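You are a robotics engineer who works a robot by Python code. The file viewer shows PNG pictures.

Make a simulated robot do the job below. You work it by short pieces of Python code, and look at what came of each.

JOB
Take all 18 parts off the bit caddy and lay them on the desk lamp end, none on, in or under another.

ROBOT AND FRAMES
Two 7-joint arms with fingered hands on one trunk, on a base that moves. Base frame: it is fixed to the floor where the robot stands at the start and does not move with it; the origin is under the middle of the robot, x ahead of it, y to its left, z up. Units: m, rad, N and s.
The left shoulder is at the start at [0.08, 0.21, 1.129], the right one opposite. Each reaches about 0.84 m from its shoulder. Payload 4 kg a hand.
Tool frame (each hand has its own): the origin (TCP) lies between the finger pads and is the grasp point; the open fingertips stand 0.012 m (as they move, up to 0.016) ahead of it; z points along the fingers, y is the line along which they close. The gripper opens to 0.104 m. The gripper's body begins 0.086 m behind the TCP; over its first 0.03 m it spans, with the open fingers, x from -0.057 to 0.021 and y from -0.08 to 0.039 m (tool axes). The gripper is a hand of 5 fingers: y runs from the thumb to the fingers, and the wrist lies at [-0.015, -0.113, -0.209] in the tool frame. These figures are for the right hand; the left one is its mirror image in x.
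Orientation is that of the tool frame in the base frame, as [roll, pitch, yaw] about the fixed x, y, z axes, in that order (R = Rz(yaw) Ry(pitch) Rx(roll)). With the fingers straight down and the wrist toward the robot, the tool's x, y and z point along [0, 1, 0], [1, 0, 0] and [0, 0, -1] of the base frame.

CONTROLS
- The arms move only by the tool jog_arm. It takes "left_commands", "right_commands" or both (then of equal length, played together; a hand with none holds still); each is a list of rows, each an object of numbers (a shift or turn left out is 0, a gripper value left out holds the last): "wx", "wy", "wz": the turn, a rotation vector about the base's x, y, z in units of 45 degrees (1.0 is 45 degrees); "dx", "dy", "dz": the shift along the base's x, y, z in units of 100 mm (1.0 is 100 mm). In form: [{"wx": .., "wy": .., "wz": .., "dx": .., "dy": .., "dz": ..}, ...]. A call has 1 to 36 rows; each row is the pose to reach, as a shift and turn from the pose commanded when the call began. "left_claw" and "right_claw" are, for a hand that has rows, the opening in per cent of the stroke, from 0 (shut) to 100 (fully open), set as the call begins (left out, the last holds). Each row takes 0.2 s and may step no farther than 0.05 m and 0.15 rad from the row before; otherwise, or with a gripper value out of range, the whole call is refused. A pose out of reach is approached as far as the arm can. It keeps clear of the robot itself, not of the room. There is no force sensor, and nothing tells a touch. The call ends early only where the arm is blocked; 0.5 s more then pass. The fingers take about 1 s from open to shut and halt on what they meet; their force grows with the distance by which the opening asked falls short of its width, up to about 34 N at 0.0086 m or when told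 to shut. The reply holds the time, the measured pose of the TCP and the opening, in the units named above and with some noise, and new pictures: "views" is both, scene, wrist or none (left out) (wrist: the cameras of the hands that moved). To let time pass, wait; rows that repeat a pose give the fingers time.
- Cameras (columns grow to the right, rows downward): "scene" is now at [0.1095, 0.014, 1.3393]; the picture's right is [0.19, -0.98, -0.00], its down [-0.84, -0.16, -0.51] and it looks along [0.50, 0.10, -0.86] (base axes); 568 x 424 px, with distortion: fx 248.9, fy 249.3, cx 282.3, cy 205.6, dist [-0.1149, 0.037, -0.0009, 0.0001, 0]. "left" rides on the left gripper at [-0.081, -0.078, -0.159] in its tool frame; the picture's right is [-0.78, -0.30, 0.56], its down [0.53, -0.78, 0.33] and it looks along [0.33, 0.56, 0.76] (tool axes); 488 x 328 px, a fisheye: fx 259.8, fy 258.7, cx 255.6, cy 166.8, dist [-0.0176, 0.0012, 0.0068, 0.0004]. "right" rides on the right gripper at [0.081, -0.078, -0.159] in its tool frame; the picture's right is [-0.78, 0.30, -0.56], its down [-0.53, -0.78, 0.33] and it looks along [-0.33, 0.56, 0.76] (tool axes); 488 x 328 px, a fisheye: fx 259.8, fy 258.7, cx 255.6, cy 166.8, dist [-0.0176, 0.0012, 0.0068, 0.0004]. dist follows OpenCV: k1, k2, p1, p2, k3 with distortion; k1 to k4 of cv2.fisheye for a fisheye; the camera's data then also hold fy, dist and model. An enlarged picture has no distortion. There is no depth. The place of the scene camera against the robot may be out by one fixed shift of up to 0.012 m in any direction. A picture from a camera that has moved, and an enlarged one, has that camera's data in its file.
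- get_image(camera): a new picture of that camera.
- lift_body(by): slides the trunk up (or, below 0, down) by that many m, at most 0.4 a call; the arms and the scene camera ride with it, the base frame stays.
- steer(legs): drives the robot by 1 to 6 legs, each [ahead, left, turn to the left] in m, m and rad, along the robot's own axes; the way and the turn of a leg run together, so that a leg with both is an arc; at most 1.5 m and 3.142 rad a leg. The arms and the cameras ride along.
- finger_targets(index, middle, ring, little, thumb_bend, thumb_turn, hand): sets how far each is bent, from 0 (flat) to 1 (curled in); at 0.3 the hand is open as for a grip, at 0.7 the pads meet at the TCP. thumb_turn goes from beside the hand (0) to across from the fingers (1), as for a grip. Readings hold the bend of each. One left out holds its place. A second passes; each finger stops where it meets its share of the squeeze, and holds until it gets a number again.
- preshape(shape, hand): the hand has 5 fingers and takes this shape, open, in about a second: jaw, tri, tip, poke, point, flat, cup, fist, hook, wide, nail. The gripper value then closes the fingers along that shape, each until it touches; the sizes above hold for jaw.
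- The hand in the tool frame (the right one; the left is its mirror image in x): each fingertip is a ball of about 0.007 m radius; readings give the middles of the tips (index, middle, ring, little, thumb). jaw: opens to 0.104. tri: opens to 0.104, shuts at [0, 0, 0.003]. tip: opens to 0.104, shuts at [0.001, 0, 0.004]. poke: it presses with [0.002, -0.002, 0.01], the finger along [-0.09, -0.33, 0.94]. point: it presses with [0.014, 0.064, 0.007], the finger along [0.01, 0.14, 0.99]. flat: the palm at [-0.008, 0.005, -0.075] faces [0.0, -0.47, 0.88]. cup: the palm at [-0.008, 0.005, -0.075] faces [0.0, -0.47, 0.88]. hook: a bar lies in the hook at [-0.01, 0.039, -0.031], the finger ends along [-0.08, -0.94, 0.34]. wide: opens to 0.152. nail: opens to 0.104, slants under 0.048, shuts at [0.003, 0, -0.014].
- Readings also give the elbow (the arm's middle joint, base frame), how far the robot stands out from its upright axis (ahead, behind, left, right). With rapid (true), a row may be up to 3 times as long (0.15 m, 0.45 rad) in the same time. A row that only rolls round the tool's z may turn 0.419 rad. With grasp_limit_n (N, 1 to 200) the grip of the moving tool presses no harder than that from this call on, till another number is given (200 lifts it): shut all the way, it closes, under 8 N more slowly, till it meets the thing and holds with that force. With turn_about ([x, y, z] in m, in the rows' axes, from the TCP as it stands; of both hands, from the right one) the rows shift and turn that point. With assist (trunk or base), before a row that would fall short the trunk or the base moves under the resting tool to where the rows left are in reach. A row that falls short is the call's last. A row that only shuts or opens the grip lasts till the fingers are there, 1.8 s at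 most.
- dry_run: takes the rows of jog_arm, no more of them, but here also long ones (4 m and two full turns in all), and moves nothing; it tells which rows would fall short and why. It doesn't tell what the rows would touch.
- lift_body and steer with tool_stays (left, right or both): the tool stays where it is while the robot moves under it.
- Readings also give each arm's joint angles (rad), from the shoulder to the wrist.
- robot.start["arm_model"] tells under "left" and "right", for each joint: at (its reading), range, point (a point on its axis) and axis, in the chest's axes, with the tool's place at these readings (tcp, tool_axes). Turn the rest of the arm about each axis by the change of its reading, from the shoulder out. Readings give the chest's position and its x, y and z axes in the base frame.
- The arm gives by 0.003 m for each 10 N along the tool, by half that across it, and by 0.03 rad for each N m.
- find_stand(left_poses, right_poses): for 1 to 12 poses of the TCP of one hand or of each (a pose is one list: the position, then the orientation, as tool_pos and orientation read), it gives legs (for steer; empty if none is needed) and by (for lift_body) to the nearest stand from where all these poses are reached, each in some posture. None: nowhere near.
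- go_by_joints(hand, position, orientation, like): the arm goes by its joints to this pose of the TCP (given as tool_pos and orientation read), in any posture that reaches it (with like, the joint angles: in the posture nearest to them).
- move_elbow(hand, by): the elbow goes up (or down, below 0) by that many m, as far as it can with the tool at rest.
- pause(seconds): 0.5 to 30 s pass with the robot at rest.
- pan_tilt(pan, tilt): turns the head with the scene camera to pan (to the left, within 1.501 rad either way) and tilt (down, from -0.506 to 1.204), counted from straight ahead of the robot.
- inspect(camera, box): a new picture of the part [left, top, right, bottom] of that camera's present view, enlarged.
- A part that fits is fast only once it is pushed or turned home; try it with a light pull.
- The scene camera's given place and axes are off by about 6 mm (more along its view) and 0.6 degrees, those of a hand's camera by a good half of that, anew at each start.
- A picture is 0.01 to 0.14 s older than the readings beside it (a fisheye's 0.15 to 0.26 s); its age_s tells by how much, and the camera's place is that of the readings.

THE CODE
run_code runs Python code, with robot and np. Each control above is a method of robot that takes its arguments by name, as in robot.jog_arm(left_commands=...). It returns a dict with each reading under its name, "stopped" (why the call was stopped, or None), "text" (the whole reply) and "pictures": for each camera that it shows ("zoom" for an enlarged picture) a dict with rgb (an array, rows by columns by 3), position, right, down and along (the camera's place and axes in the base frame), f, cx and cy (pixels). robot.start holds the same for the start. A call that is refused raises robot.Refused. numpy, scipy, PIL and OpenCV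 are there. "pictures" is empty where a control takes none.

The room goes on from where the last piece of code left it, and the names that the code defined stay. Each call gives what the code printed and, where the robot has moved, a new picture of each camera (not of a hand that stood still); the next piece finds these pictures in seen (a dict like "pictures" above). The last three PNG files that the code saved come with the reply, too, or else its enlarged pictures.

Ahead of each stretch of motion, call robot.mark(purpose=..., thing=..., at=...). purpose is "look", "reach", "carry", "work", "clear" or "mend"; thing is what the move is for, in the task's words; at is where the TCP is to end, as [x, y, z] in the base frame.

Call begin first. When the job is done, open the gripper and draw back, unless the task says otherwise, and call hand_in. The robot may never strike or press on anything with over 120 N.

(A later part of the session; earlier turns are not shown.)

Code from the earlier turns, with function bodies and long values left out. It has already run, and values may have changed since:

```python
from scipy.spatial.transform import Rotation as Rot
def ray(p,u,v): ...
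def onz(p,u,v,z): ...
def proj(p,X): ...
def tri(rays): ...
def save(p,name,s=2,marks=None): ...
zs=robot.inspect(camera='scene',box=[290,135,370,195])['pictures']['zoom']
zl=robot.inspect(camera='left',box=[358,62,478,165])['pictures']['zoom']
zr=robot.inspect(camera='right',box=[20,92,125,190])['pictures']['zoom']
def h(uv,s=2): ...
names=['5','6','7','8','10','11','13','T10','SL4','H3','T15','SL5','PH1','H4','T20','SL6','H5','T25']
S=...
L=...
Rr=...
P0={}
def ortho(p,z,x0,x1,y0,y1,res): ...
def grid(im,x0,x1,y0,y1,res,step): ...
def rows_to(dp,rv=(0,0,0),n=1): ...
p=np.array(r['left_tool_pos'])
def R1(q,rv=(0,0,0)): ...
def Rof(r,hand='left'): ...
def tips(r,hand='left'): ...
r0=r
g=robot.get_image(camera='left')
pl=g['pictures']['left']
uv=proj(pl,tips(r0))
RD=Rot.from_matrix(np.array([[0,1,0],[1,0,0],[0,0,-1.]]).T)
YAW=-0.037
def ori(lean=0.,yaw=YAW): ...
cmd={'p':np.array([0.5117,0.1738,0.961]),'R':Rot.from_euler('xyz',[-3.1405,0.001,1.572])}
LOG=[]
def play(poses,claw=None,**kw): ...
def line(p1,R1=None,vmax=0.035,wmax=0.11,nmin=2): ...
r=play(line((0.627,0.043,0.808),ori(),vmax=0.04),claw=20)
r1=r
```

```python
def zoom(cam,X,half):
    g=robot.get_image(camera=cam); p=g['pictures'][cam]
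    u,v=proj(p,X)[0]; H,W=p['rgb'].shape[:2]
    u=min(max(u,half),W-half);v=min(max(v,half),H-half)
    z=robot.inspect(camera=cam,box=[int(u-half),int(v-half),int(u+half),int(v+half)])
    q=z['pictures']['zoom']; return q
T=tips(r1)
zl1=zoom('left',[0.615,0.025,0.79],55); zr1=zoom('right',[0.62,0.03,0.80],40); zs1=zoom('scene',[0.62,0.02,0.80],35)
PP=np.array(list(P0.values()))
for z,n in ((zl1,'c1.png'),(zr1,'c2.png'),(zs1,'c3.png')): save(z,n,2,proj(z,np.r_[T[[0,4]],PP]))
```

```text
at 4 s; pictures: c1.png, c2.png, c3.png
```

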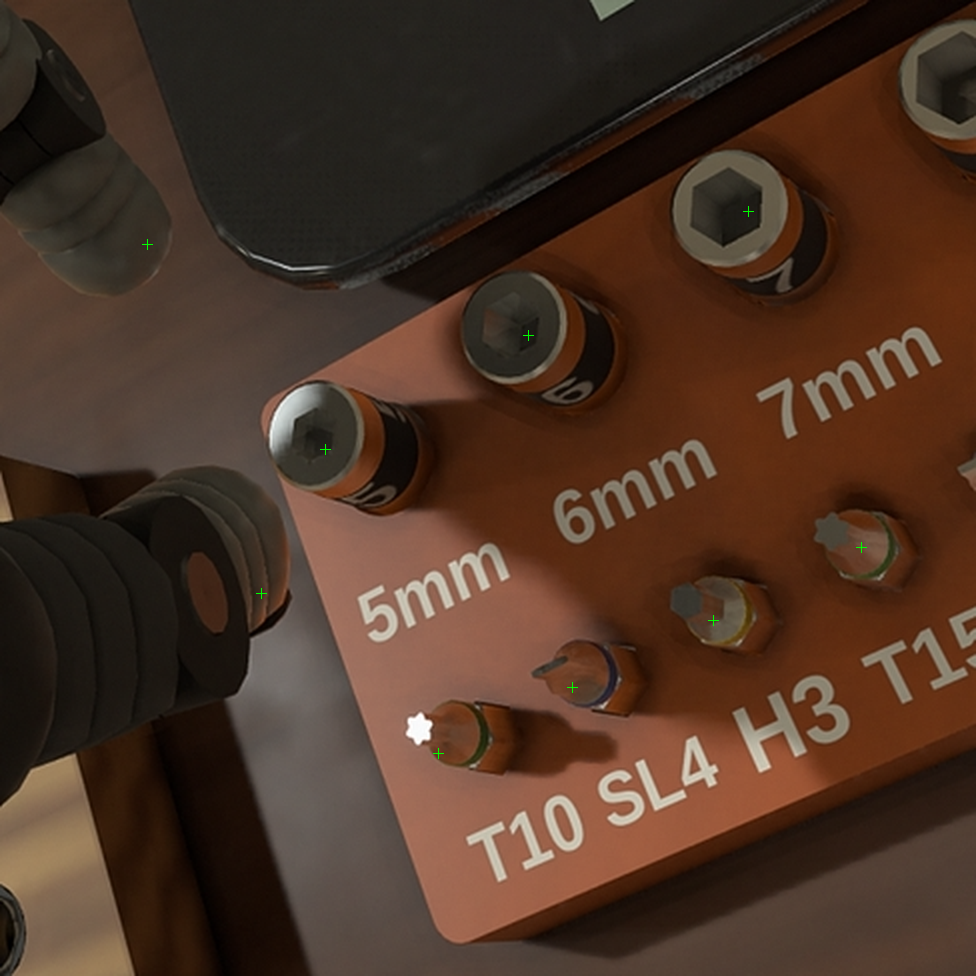

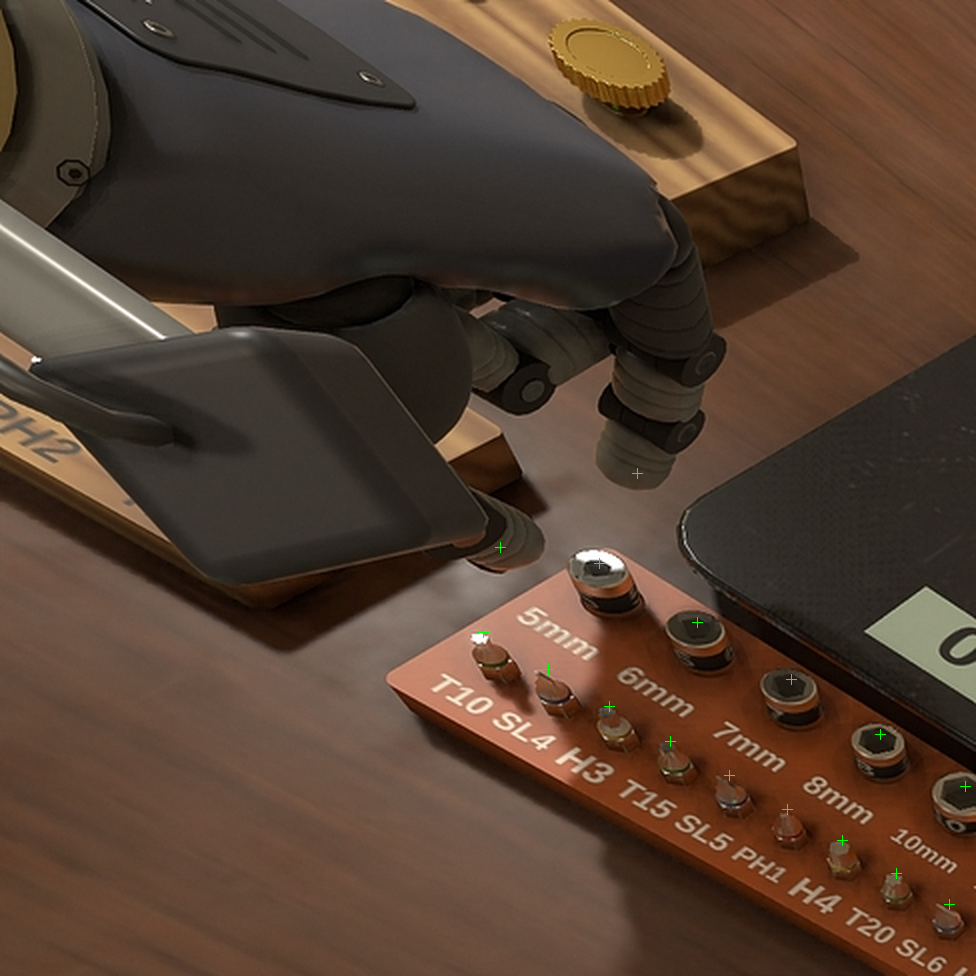

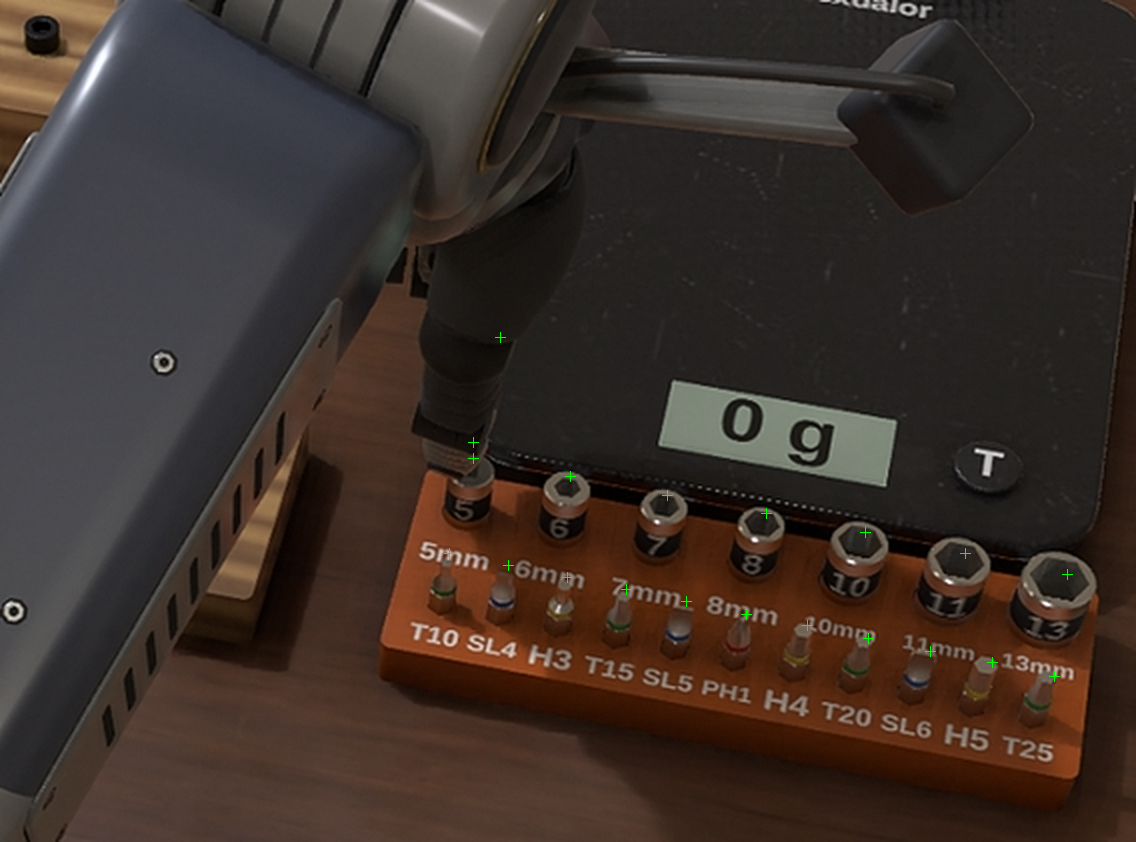

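```python
mid=(T[0]+T[4])/2
zl2=zoom('left',mid+np.array([0,0.003,0]),42); zr2=zoom('right',mid,20); zl3=robot.inspect(camera='left',box=[330,100,480,240])['pictures']['zoom']
def gsave(p,name,s=2,gam=0.6,marks=None,step=None):
    q=dict(p); q['rgb']=(255*(np.asarray(p['rgb'])/255.)**gam).astype(np.uint8); save(q,name,s,marks)
gsave(zl2,'d1.png');gsave(zr2,'d2.png');gsave(zl3,'d3.png',gam=0.8)
for z in (zl2,zr2,zl3): print(z['f'],z['cx'],z['cy'],z['position'])
print(zl1['position'],zl1['f'])
```

```text
1412.7 223.8 -45.2 [ 0.5462 -0.0365  0.9662]
1183.9 1589.5 718.3 [ 0.4636 -0.1837  1.1896]
515.2 -152.1 233.9 [ 0.5462 -0.0365  0.9662]
[ 0.5462 -0.0365  0.9662] 1024.2
at 4 s; pictures: d1.png, d2.png, d3.png
```

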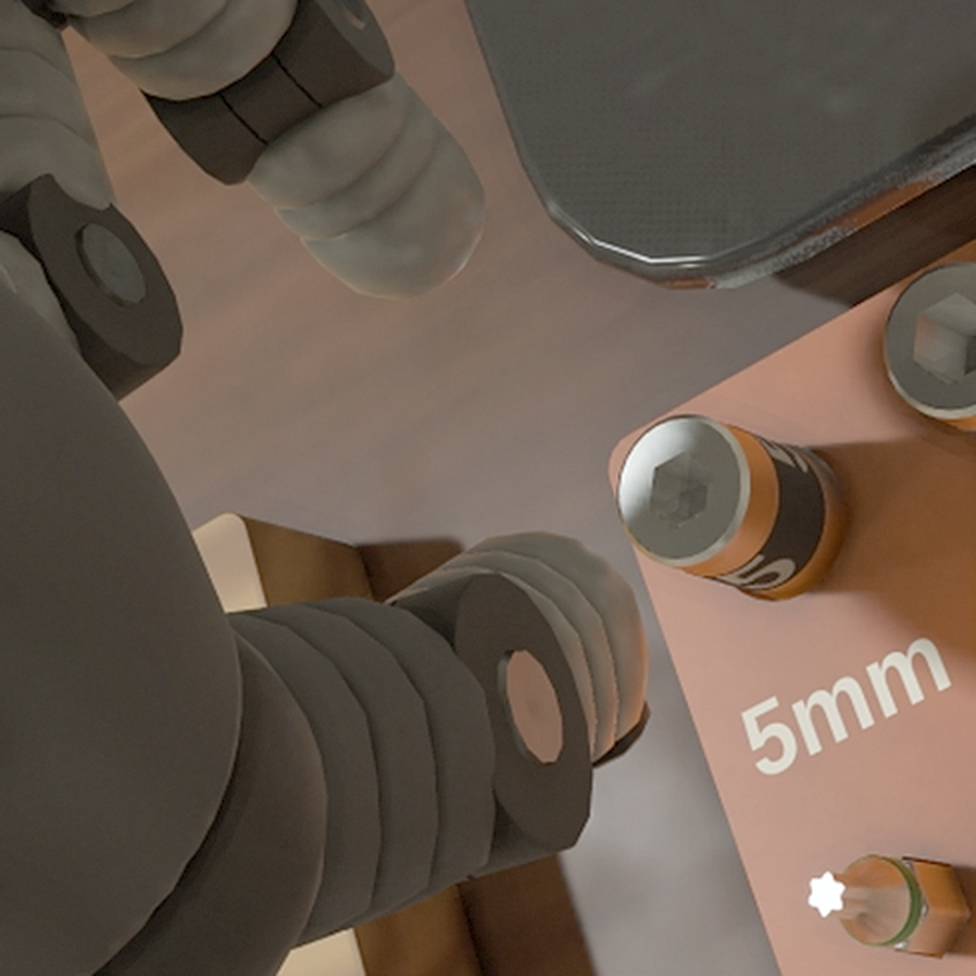

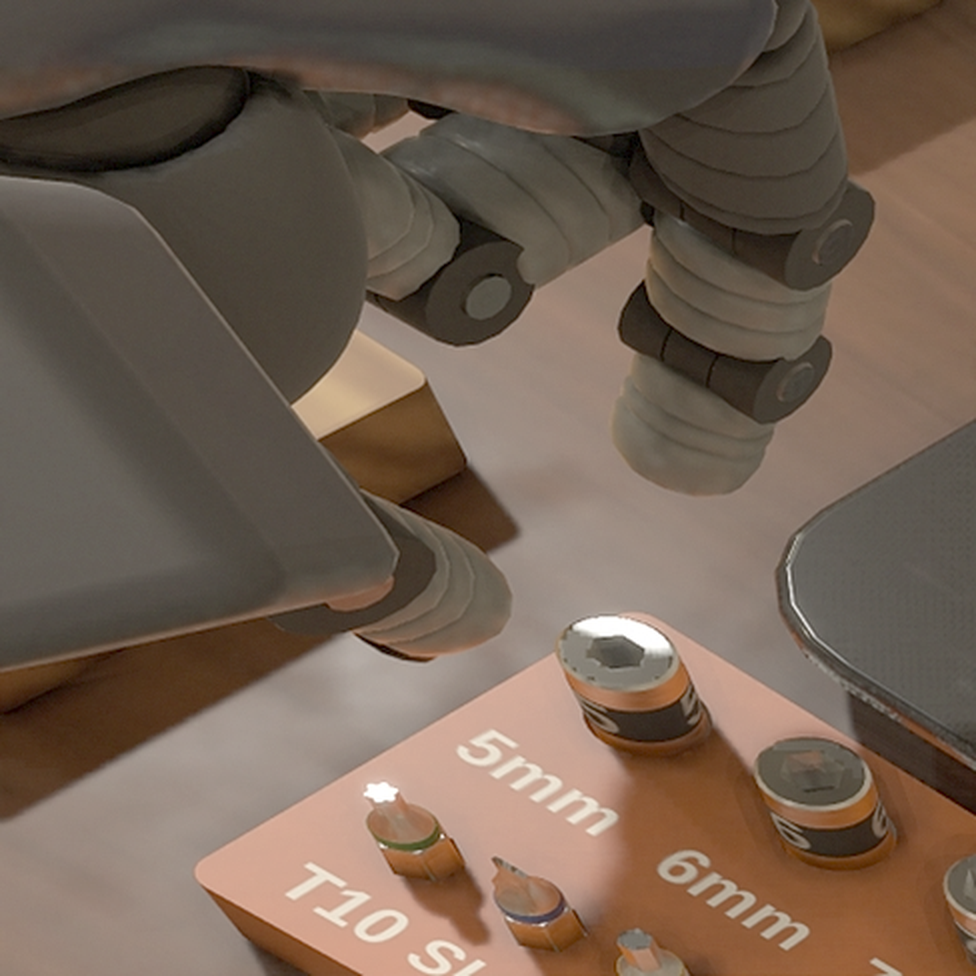

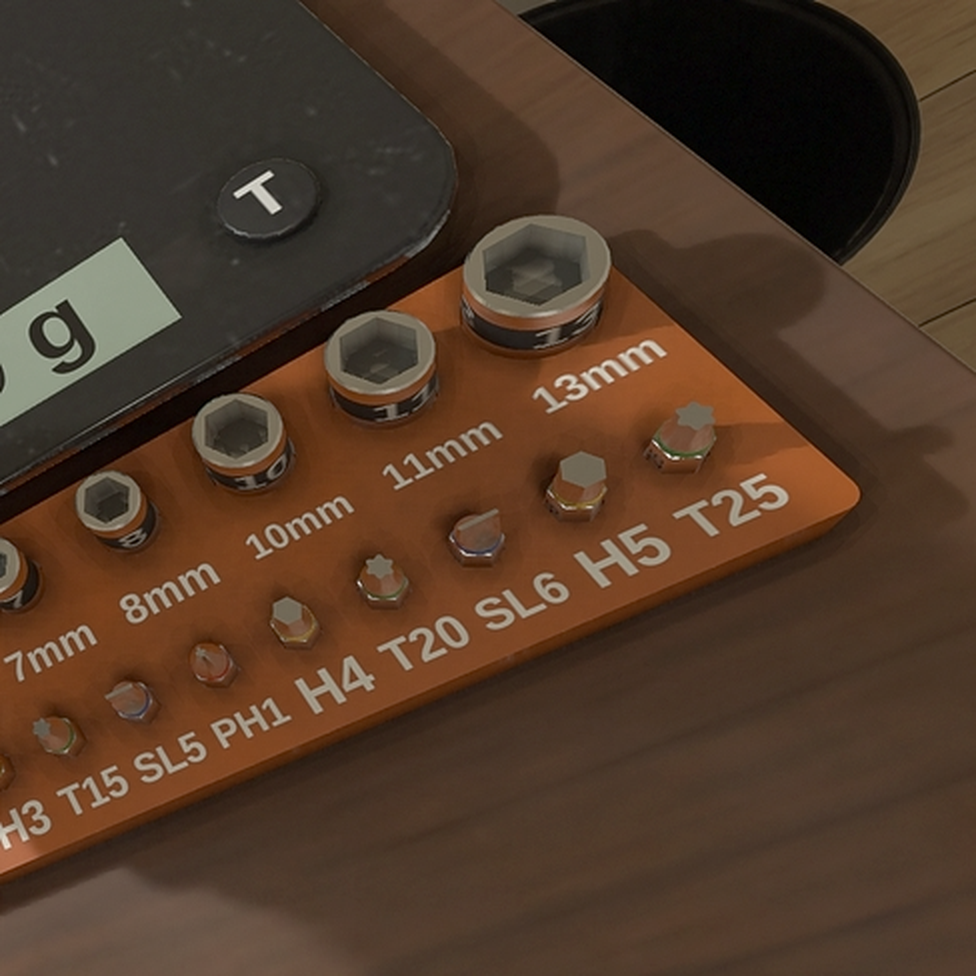

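```python
from scipy.optimize import least_squares
def corr(p,e):
    M=np.stack([p['right'],p['down'],p['along']],1); M=Rot.from_matrix(M).as_matrix()
    M2=M@Rot.from_rotvec(e[3:6]).as_matrix(); q=dict(p)
    q['position']=np.array(p['position'])+M@e[:3]; q['right'],q['down'],q['along']=M2.T
    return q
OBS=[('s',zs,dict(zip(names,S)),0),('l',zl,dict(zip(names,L)),1),('r',zr,dict(zip(names,Rr)),0),
 ('l',zl1,{'5':(316,436),'6':(514,327),'7':(730,207),'T10':(419,728),'SL4':(551,666),'H3':(686,601),'T15':(830,531)},0),
 ('l',zl2,{'5':(682,490),'T10':(826,893)},0),
 ('l',zl3,{'8':(107,501),'10':(238,431),'11':(381,353),'13':(537,266),'T15':(41,728),'SL5':(121,692),'PH1':(202,652),'H4':(287,610),'T20':(379,565),'SL6':(478,519),'H5':(582,469),'T25':(695,415)},0),
 ('r',zr2,{'5':(617,652),'6':(812,771),'T10':(381,792),'H3':(636,940)},0)]
# average the standing readings
rs=[robot.get_image(camera='left') for _ in range(6)]
print([k for k in rs[0].keys()])
SIL=[('l',zl2,0,[(484,200),(481,230),(465,262),(440,285),(400,297),(360,292),(325,272)]),('l',zl2,4,[(560,535),(600,556),(630,595),(645,640),(648,680)]),
('r',zr2,0,[(612,425),(620,455),(650,480),(700,494),(740,488),(765,455)]),('r',zr2,4,[(490,558),(510,590),(505,625),(480,645),(440,655)])]
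def parts(c):
    x,y,z,yaw,ps,pb,dx,dy,dz=c; Rz=Rot.from_euler('z',yaw).as_matrix(); out={}
    for i,n in enumerate(names[:7]): out[n]=np.array([x,y,z])+Rz@np.array([0,(3-i)*ps,0])
    for i,n in enumerate(names[7:]): out[n]=np.array([x,y,z])+Rz@np.array([dx,dy+(5-i)*pb,dz])
    return out
Tm=T.copy()
def res(v,verbose=False):
    E={'s':v[0:6],'l':v[6:12],'r':v[12:18]}; P=parts(v[18:27]); e1=v[27:33]; dt=v[33:39].reshape(2,3); rad=v[39:41]
    out=[E['s'][:3]/0.008,E['s'][3:]/0.008,E['l'][:3]/0.0025,E['l'][3:]/0.005,E['r'][:3]/0.0025,E['r'][3:]/0.005,e1[:3]/0.0003,e1[3:]/0.001,dt.ravel()/0.0005,(rad-[0.007,0.0078])/0.0004]
    for c,z,d,k in OBS:
        q=corr(z,E[c]+(e1 if k else 0)); ns=list(d)
        rr=(proj(q,np.array([P[n] for n in ns]))-np.array([h(d[n]) for n in ns]))
        if verbose: print(c,np.sqrt((rr**2).mean()))
        out.append(rr.ravel()/0.8)
    for c,z,i,pts in SIL:
        q=corr(z,E[c]); X=Tm[i]+dt[i//4]
        rr=np.array([np.linalg.norm(np.cross(X-o,dd))-rad[i//4] for o,dd in (ray(q,*h(p_)) for p_ in pts)])
        if verbose: print(c,i,rr*1000)
        out.append(rr/0.0005)
    return np.concatenate(out)
v0=np.r_[np.zeros(18),0.6246,-0.0324,0.776,-0.037,0.025,0.015,-0.032,0,0,np.zeros(12),0.007,0.0078]
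sol=least_squares(res,v0,x_scale=0.001); v=sol.x; res(v,True)
sd=np.sqrt(np.diag(np.linalg.inv(sol.jac.T@sol.jac)))
print(v[:6],v[6:12],v[12:18]);print(v[18:27],sd[18:27]);print(v[27:])
E={'scene':v[0:6],'left':v[6:12],'right':v[12:18]}; P=parts(v[18:27])
for n in P: print(n,P[n])
```

```text
['stopped', 'text', 'taken', 'pictures']
s 0.34697649623819815
l 0.39838861260224856
r 0.3748435063809179
l 0.5185542142833599
l 0.518537084549979
l 0.5399749250945277
r 0.44087652259723153
l 0 [-0.1504 -0.0262  0.072   0.1616  0.0863  0.0579  0.1186]
l 4 [ 0.092  -0.025  -0.2655 -0.2771  0.011 ]
r 0 [-0.3189  0.1356  0.0847 -0.149  -0.0753  0.1348]
r 4 [0.1501 0.1935 0.1255 0.0275 0.1705]
[ 0.0009  0.0017 -0.0032  0.0014  0.0049 -0.0026] [ 0.0044 -0.0002 -0.0081 -0.0066 -0.0004 -0.0039] [-0.004  -0.0006  0.0046 -0.0039 -0.0003 -0.0016]
[ 0.6188 -0.036   0.7801 -0.0485  0.0248  0.0149 -0.0315  0.0001 -0.0003] [0.0008 0.0007 0.0015 0.0028 0.0001 0.     0.0002 0.0001 0.0003]
[-0.0001  0.0001  0.0001 -0.0007 -0.0007  0.0004 -0.0001  0.0002 -0.      0.0003  0.      0.0001  0.0071  0.0079]
5 [0.6225 0.0384 0.7801]
6 [0.6212 0.0136 0.7801]
7 [ 0.62   -0.0112  0.7801]
8 [ 0.6188 -0.036   0.7801]
10 [ 0.6176 -0.0608  0.7801]
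11 [ 0.6164 -0.0856  0.7801]
13 [ 0.6152 -0.1104  0.7801]
T10 [0.591  0.0401 0.7798]
SL4 [0.5902 0.0252 0.7798]
H3 [0.5895 0.0103 0.7798]
T15 [ 0.5888 -0.0046  0.7798]
SL5 [ 0.5881 -0.0195  0.7798]
PH1 [ 0.5873 -0.0344  0.7798]
H4 [ 0.5866 -0.0493  0.7798]
T20 [ 0.5859 -0.0642  0.7798]
SL6 [ 0.5852 -0.0791  0.7798]
H5 [ 0.5844 -0.094   0.7798]
T25 [ 0.5837 -0.1089  0.7798]
at 4 s; pictures: none, as the robot has not moved
```

```python
def res2(v): 
    q=corr(zs1,v[0:6]); X=Tm[4]+v[36:39]
    return np.r_[res(v),(v[22]-0.025)/0.0001,(v[23]-0.015)/0.00006,(proj(q,X)[0,0]-h((453,445))[0])/1.5]
sol=least_squares(res2,v,x_scale=0.001); v2=sol.x; res(v2,True)
print(v2[:6],v2[6:12],v2[12:18]);print(v2[18:27],np.sqrt(np.diag(np.linalg.inv(sol.jac.T@sol.jac)))[18:27],2*sol.cost)
v=v2;E={'scene':v[0:6],'left':v[6:12],'right':v[12:18]}; P=parts(v[18:27])
print(P['5'],P['13'],P['T10'],P['T25'])
cs,cl,cr=corr(zs,E['scene']),corr(zl,E['left']),corr(zr,E['right']); cl1,cl2,cl3,cr2=corr(zl1,E['left']),corr(zl2,E['left']),corr(zl3,E['left']),corr(zr2,E['right'])
def T3(*a): return tri([ray(c,*h(u)) for c,u in a])
print('caddy FL top',T3((cs,(111,503)),(cl,(130,786)),(cr,(120,384)),(cl1,(447,946)),(cr2,(190,873))))
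print('caddy FR top',T3((cs,(928,660)),(cl,(821,432)),(cr,(800,767)),(cl3,(865,498))))
print('bottom',T3((cs,(110,543)),(cl,(135,800)),(cr,(154,421)),(cr2,(245,945))))
print('lcd',T3((cl,(130,449)),(cr,(669,291)),(cs,(455,193))),T3((cl,(368,377)),(cr,(807,461)),(cs,(707,318)),(cl3,(181,319))))
print('T',T3((cl,(428,292)),(cr,(908,477)),(cs,(824,289)),(cl3,(259,193))))
print('scale edge',[onz(cl1,*h(u),0.769) for u in [(330,272),(600,150),(800,30),(215,225)]])
print('sock5 dia',np.linalg.norm(onz(cl2,*h((690,415)),P['5'][2])-onz(cl2,*h((680,568)),P['5'][2])),'13',np.linalg.norm(onz(cl3,*h((463,280)),P['5'][2])-onz(cl3,*h((611,255)),P['5'][2])))
# height marks along the axis of T10 and socket 5
mk=[P[n]-[0,0,d] for n in ('T10','5','H4','13') for d in (0,0.005,0.01,0.015,0.02)]
zs2=zoom('scene',P['SL4']+[0.015,0,0],14); gsave(zs2,'e1.png',2,0.8,proj(corr(zs2,E['scene']),np.array(mk)))
```

```text
s 0.3471469591762812
l 0.4080276027170972
r 0.37975001667340463
l 0.518642689638923
l 0.5199481188486375
l 0.53281970914889
r 0.4420496793022933
l 0 [-0.1425 -0.0268  0.0636  0.149   0.0732  0.0498  0.1201]
l 4 [ 0.113   0.0101 -0.2304 -0.2564  0.0113]
r 0 [-0.3156  0.1347  0.0825 -0.1467 -0.0632  0.161 ]
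r 4 [0.1235 0.2003 0.151  0.0486 0.1692]
[ 0.0011  0.0019 -0.0051  0.001   0.0046 -0.0029] [ 0.0044 -0.0005 -0.0087 -0.0072 -0.     -0.0042] [-0.0029 -0.0003  0.0039 -0.0037 -0.0004 -0.002 ]
[ 0.6188 -0.0363  0.7801 -0.048   0.0249  0.015  -0.0316  0.0001 -0.0003] [0.0007 0.0006 0.0011 0.0027 0.0001 0.     0.0001 0.0001 0.0003] 75.84983942484887
[0.6224 0.0383 0.7801] [ 0.6153 -0.1109  0.7801] [0.5908 0.04   0.7798] [ 0.5837 -0.1094  0.7798]
caddy FL top (array([0.5749, 0.0528, 0.7641]), [0.0006, 0.0007, 0.0002, 0.0003, 0.0])
caddy FR top (array([ 0.5669, -0.1221,  0.7625]), [0.0002, 0.0003, 0.0004, 0.0006])
bottom (array([0.5755, 0.0519, 0.7477]), [0.0012, 0.0012, 0.0011, 0.0013])
lcd (array([ 0.674 , -0.0095,  0.7701]), [0.0005, 0.0002, 0.0006]) (array([ 0.6491, -0.0684,  0.7678]), [0.0004, 0.0003, 0.0007, 0.001])
T (array([ 0.6609, -0.0934,  0.7706]), [0.0007, 0.0005, 0.0009, 0.0007])
scale edge [array([0.6433, 0.0335, 0.769 ]), array([ 0.638 , -0.0009,  0.769 ]), array([ 0.6373, -0.0254,  0.769 ]), array([0.6569, 0.0446, 0.769 ])]
sock5 dia 0.011693323236748808 13 0.018571516071181432
at 4 s; pictures: e1.png
```

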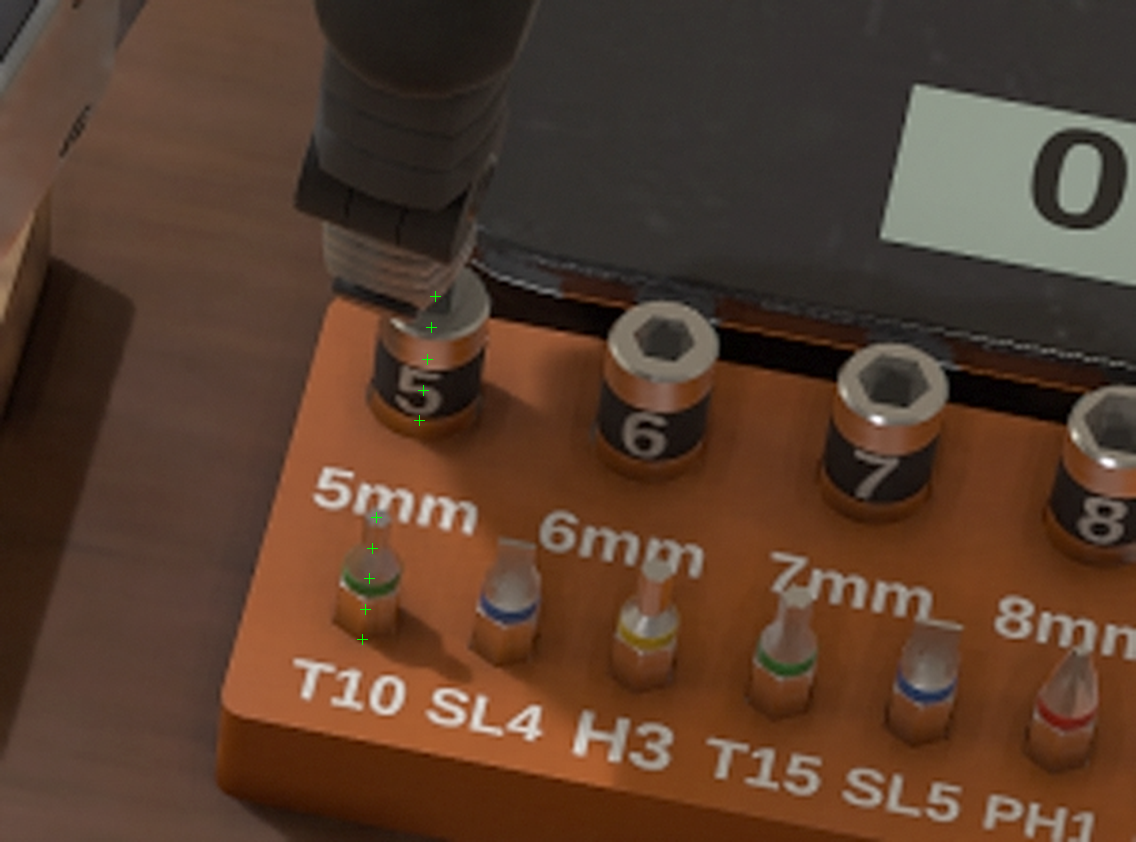

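```python
YAW=-0.048
off=np.array(r1['left_tool_pos'])-cmd['p']
tgt=np.array([P['5'][0],P['5'][1],0.779])-off
p0=cmd['p'].copy()
poses=[(np.r_[p0[:2]+(tgt-p0)[:2]*a,p0[2]+(tgt-p0)[2]*b],ori(yaw=YAW)) for a,b in ((0.5,0.15),(1,0.45),(1,0.8),(1,1))]
r=play(poses); r2_=r
def look(r,X,pre='f',cams=('left','right','scene'),halfs=dict(left=42,right=20,scene=16),extra=None):
    T=tips(r); out={}
    for c in cams:
        z=corr(zoom(c,X,halfs[c]),E[c]); out[c]=z
        m=np.r_[T[[0,4]],np.atleast_2d(X)] if extra is None else np.r_[T[[0,4]],np.atleast_2d(extra)]
        gsave(z,pre+'_'+c+'.png',1.6,0.7,proj(z,m))
    return out
Z=look(r,P['5']); print(tips(r)[[0,4]])
```

```text
t 5.0 pos [0.6231 0.04   0.7801] err mm [-0.5304  0.4277  1.9   ] rot [ 0.0042  0.0034 -0.0008] w 0.0223 
[[0.6408 0.0385 0.7761]
 [0.604  0.0407 0.7772]]
at 5 s; pictures: scene, left, f_left.png, f_right.png, f_scene.png
```

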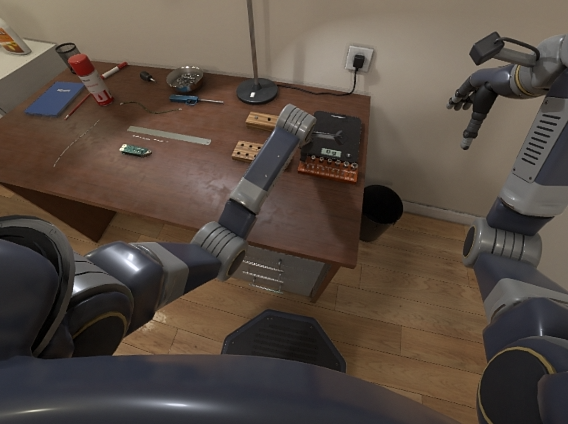

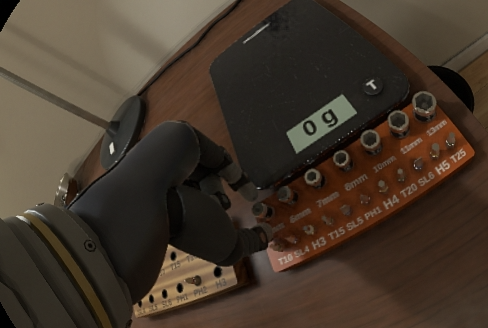

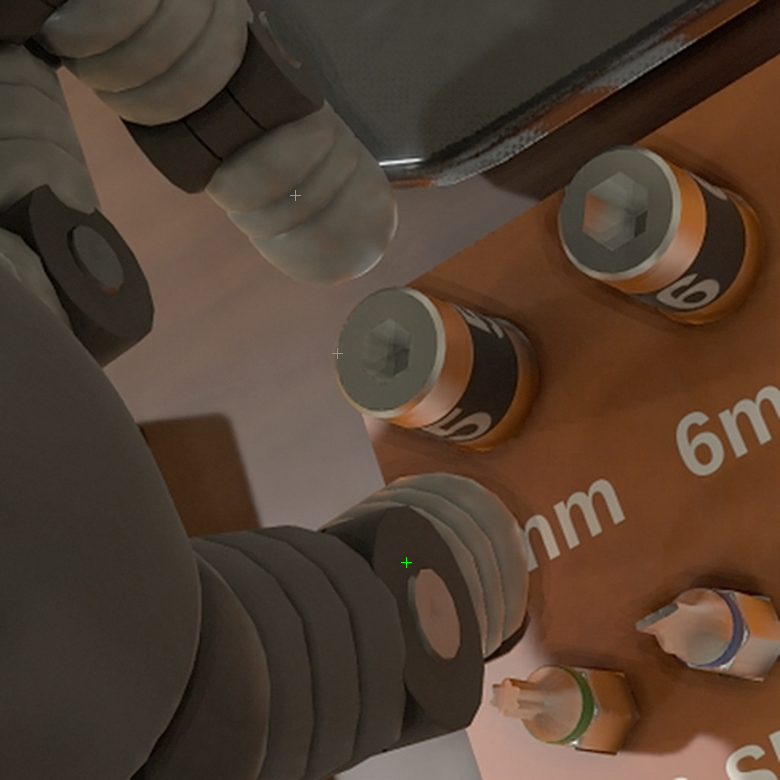

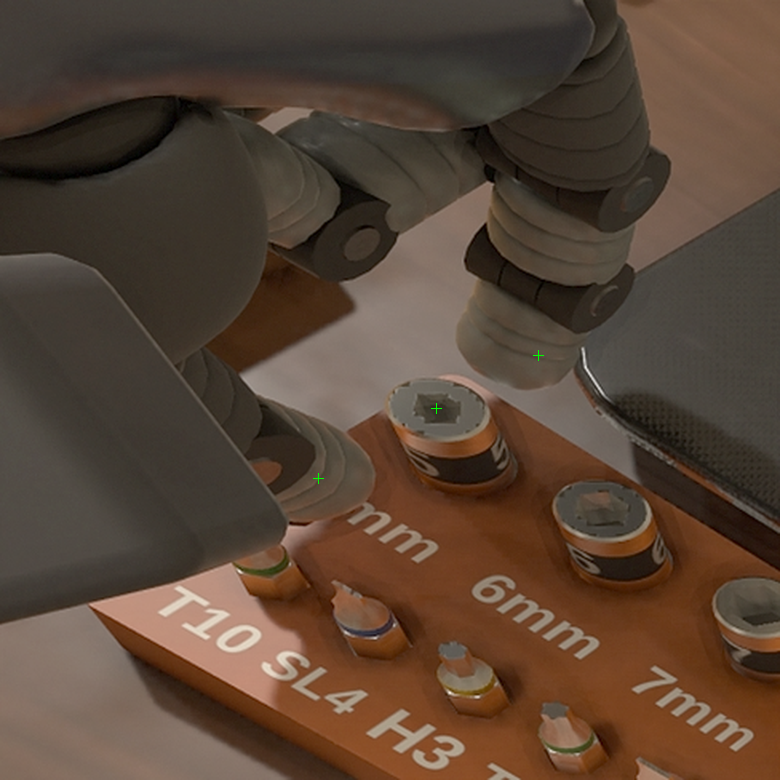

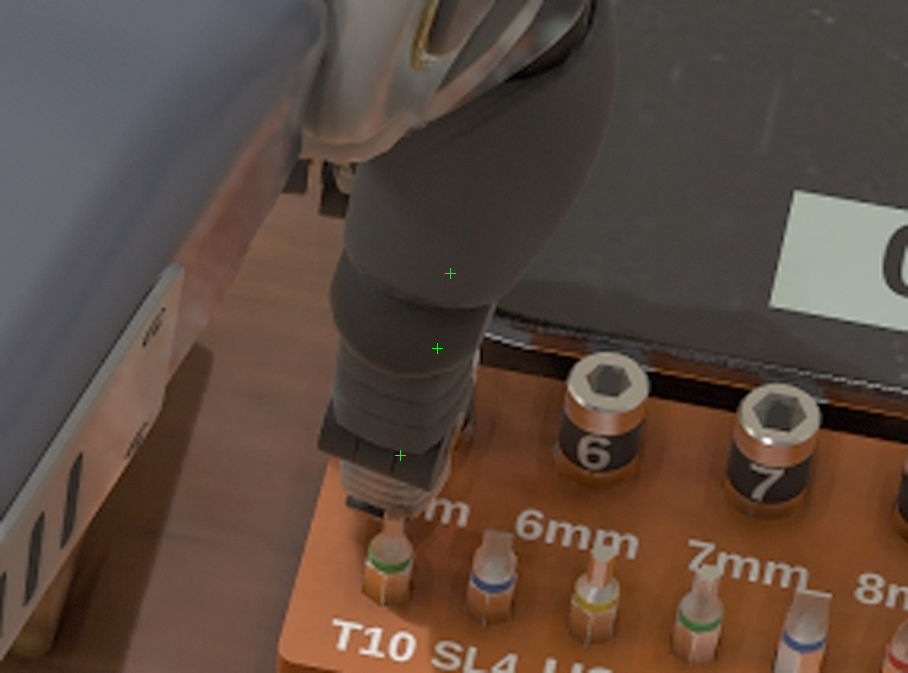

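```python
def camM(p): return Rot.from_matrix(np.stack([p['right'],p['down'],p['along']],1))
def incam(r,p):
    R=Rof(r); return R.T@(np.array(p['position'])-r['left_tool_pos']), (Rot.from_matrix(R).inv()*camM(p)).as_rotvec()
print(incam(robot.start,robot.start['pictures']['left']))
print(incam(r0,pl))
print(incam(r1,zl2))
for k in range(3):
    g=robot.get_image(camera='left'); print(incam(r2_,g['pictures']['left']),g['pictures']['left']['position'],g['taken'])
print(incam(r2_,seen['left']), seen['left']['position'])
print(g['text'])
print(r2_['text'])
```

```text
(array([-0.0817, -0.0784, -0.1584]), array([-0.6759, -0.6716, -2.5055]))
(array([-0.0818, -0.0783, -0.1584]), array([-0.6765, -0.6701, -2.5056]))
(array([-0.0804, -0.0772, -0.1575]), array([-0.6762, -0.6731, -2.5058]))
(array([-0.0821, -0.0787, -0.1569]), array([-0.6737, -0.6702, -2.5066])) [ 0.541  -0.0388  0.937 ] 
(array([-0.0821, -0.0787, -0.1569]), array([-0.6737, -0.6702, -2.5066])) [ 0.541  -0.0388  0.937 ] 
(array([-0.0821, -0.0787, -0.1569]), array([-0.6737, -0.6702, -2.5066])) [ 0.541  -0.0388  0.937 ] 
(array([-0.0821, -0.0787, -0.1569]), array([-0.6737, -0.6702, -2.5066])) [ 0.541  -0.0388  0.937 ]
taken
clock: 5.0
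left_tool_pos: [0.6231, 0.04, 0.7801]
left_orientation: [-3.138, -0.004, 1.522]
left_width: 0.0223
left_shape: tip
left_bend: [0.62, 0.93, 0.95, 0.96, 0.61, 1.0]
left_fingertips: [[-0.0006, 0.0178, 0.0039], [0.0095, -0.0041, -0.0471], [0.0241, -0.0074, -0.0549], [0.0375, -0.0086, -0.0622], [-0.0002, -0.0191, 0.003]]
left_joint angles: [-0.269, 0.679, -0.113, 1.199, -0.136, -1.262, 0.332]
left_elbow: [0.2463, 0.1647, 0.8863]
right_tool_pos: [0.5422, -0.2635, 1.0288]
right_orientation: [-3.141, -0.001, 1.571]
right_width: 0.1037
right_shape: jaw
right_bend: [0.3, 0.3, 0.3, 0.3, 0.3, 0.97]
right_fingertips: [[0.0063, 0.0578, 0.0026], [-0.0108, 0.0585, 0.0038], [-0.0281, 0.0591, -0.0001], [-0.0435, 0.0568, -0.0184], [0.0006, -0.0595, 0.0015]]
right_joint angles: [0.443, 1.07, -0.319, 1.686, 0.44, -2.018, 0.145]
right_elbow: [0.3078, -0.3242, 0.9689]
left joints allow a turn about the tool's z of: [1.745, -1.396]
trunk travel left (down, up): [-0.504, 0.336]
robot x, y, heading: [-0.0048, -0.0012, -0.002]
stands out: [0.665, 0.27, 0.289, 0.387]
chest position: [0.0024, -0.0008, 1.1289]
chest axes: [[1.0, 0.0, -0.003], [0.0, 1.0, 0.0007], [0.003, -0.0007, 1.0]]
head pan, tilt: [0.19, 1.03]
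at 5 s; pictures: none, as the robot has not moved
```

```python
PP=np.array(list(P.values()))
za=zoom('left',P['6'],60); ca=corr(za,E['left'])
gsave(ca,'g1.png',2,0.7,proj(ca,PP))
gsave(cl1,'g2.png',2,0.7,proj(cl1,PP))
print({k:v for k,v in za.items() if k!='rgb'}); print({k:v for k,v in zl1.items() if k!='rgb'}); print(E['left'])
print({k:v for k,v in Z['left'].items() if k!='rgb'})
```

```text
{'position': array([ 0.541 , -0.0388,  0.937 ]), 'right': array([-0.3361, -0.7582, -0.5587]), 'down': array([-0.7512,  0.5737, -0.3265]), 'along': array([ 0.568 ,  0.31  , -0.7625]), 'f': 972.6, 'cx': 121.0, 'cy': 121.3, 'age_s': 0.19}
{'position': array([ 0.5462, -0.0365,  0.9662]), 'right': array([-0.3199, -0.7645, -0.5597]), 'down': array([-0.7592,  0.5602, -0.3313]), 'along': array([ 0.5668,  0.319 , -0.7596]), 'f': 1024.2, 'cx': 72.1, 'cy': 7.0, 'age_s': 0.199}
[ 0.0044 -0.0005 -0.0087 -0.0072 -0.     -0.0042]
{'position': array([ 0.5349, -0.0451,  0.9414]), 'right': array([-0.333 , -0.7606, -0.5574]), 'down': array([-0.7567,  0.5682, -0.3233]), 'along': array([ 0.5626,  0.3141, -0.7647]), 'f': 1423.1, 'cx': 229.7, 'cy': -17.5, 'age_s': 0.19}
at 5 s; pictures: g1.png, g2.png
```

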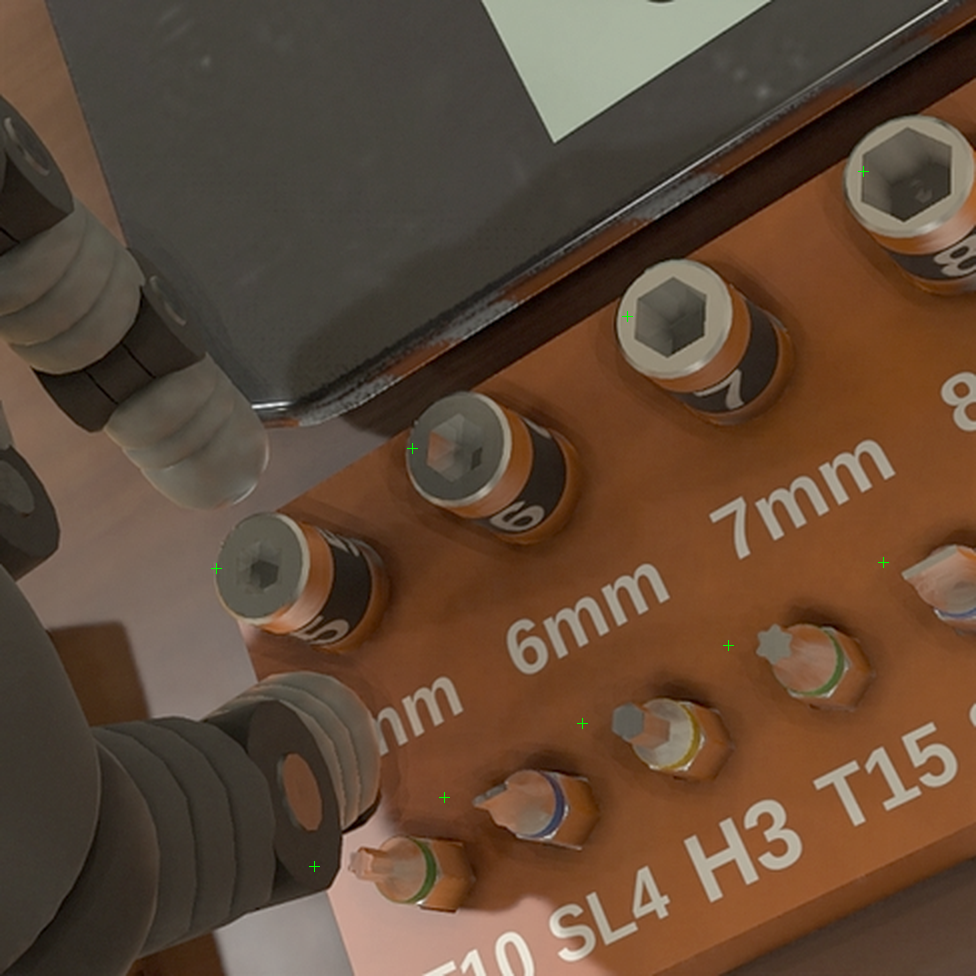

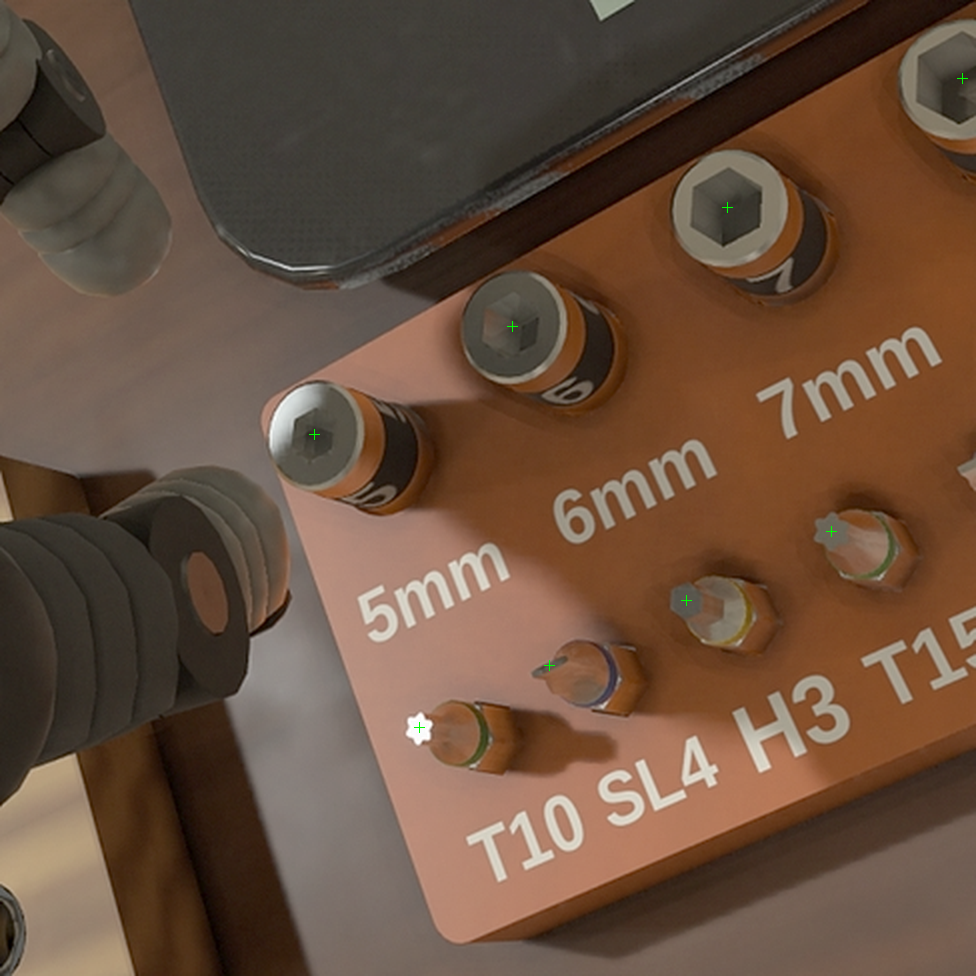

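```python
r=robot.pause(seconds=0.5); r3_=r
print(r['clock'],r['left_tool_pos'],r['left_orientation'],r['left_fingertips'],cmd['p'])
zb=zoom('left',P['6'],60); cb=corr(zb,E['left'])
gsave(cb,'g1.png',2,0.7,proj(cb,PP)); print({k:v for k,v in zb.items() if k!='rgb'}, incam(r,zb))
zrb=zoom('right',P['5'],20); c_=corr(zrb,E['right']); gsave(c_,'g2.png',2,0.7,proj(c_,np.r_[PP,tips(r)[[0,4]]]))
zsb=zoom('scene',P['5'],16); c_=corr(zsb,E['scene']); gsave(c_,'g3.png',2,0.7,proj(c_,np.r_[PP,tips(r)[[0,4]]]))
```

```text
5.5 [0.6232, 0.0398, 0.7806] [-3.138, -0.004, 1.522] [[-0.0006, 0.0178, 0.0039], [0.0095, -0.0041, -0.0471], [0.0241, -0.0074, -0.0549], [0.0375, -0.0086, -0.0622], [-0.0002, -0.0191, 0.003]] [0.6236 0.0396 0.7782]
{'position': array([ 0.5409, -0.0389,  0.9374]), 'right': array([-0.3355, -0.7584, -0.5589]), 'down': array([-0.7508,  0.5736, -0.3275]), 'along': array([ 0.5689,  0.3097, -0.7619]), 'f': 972.6, 'cx': 121.0, 'cy': 121.3, 'age_s': 0.2} (array([-0.082 , -0.0789, -0.1568]), array([-0.6738, -0.6719, -2.5065]))
at 6 s; pictures: scene, g1.png, g2.png, g3.png
```

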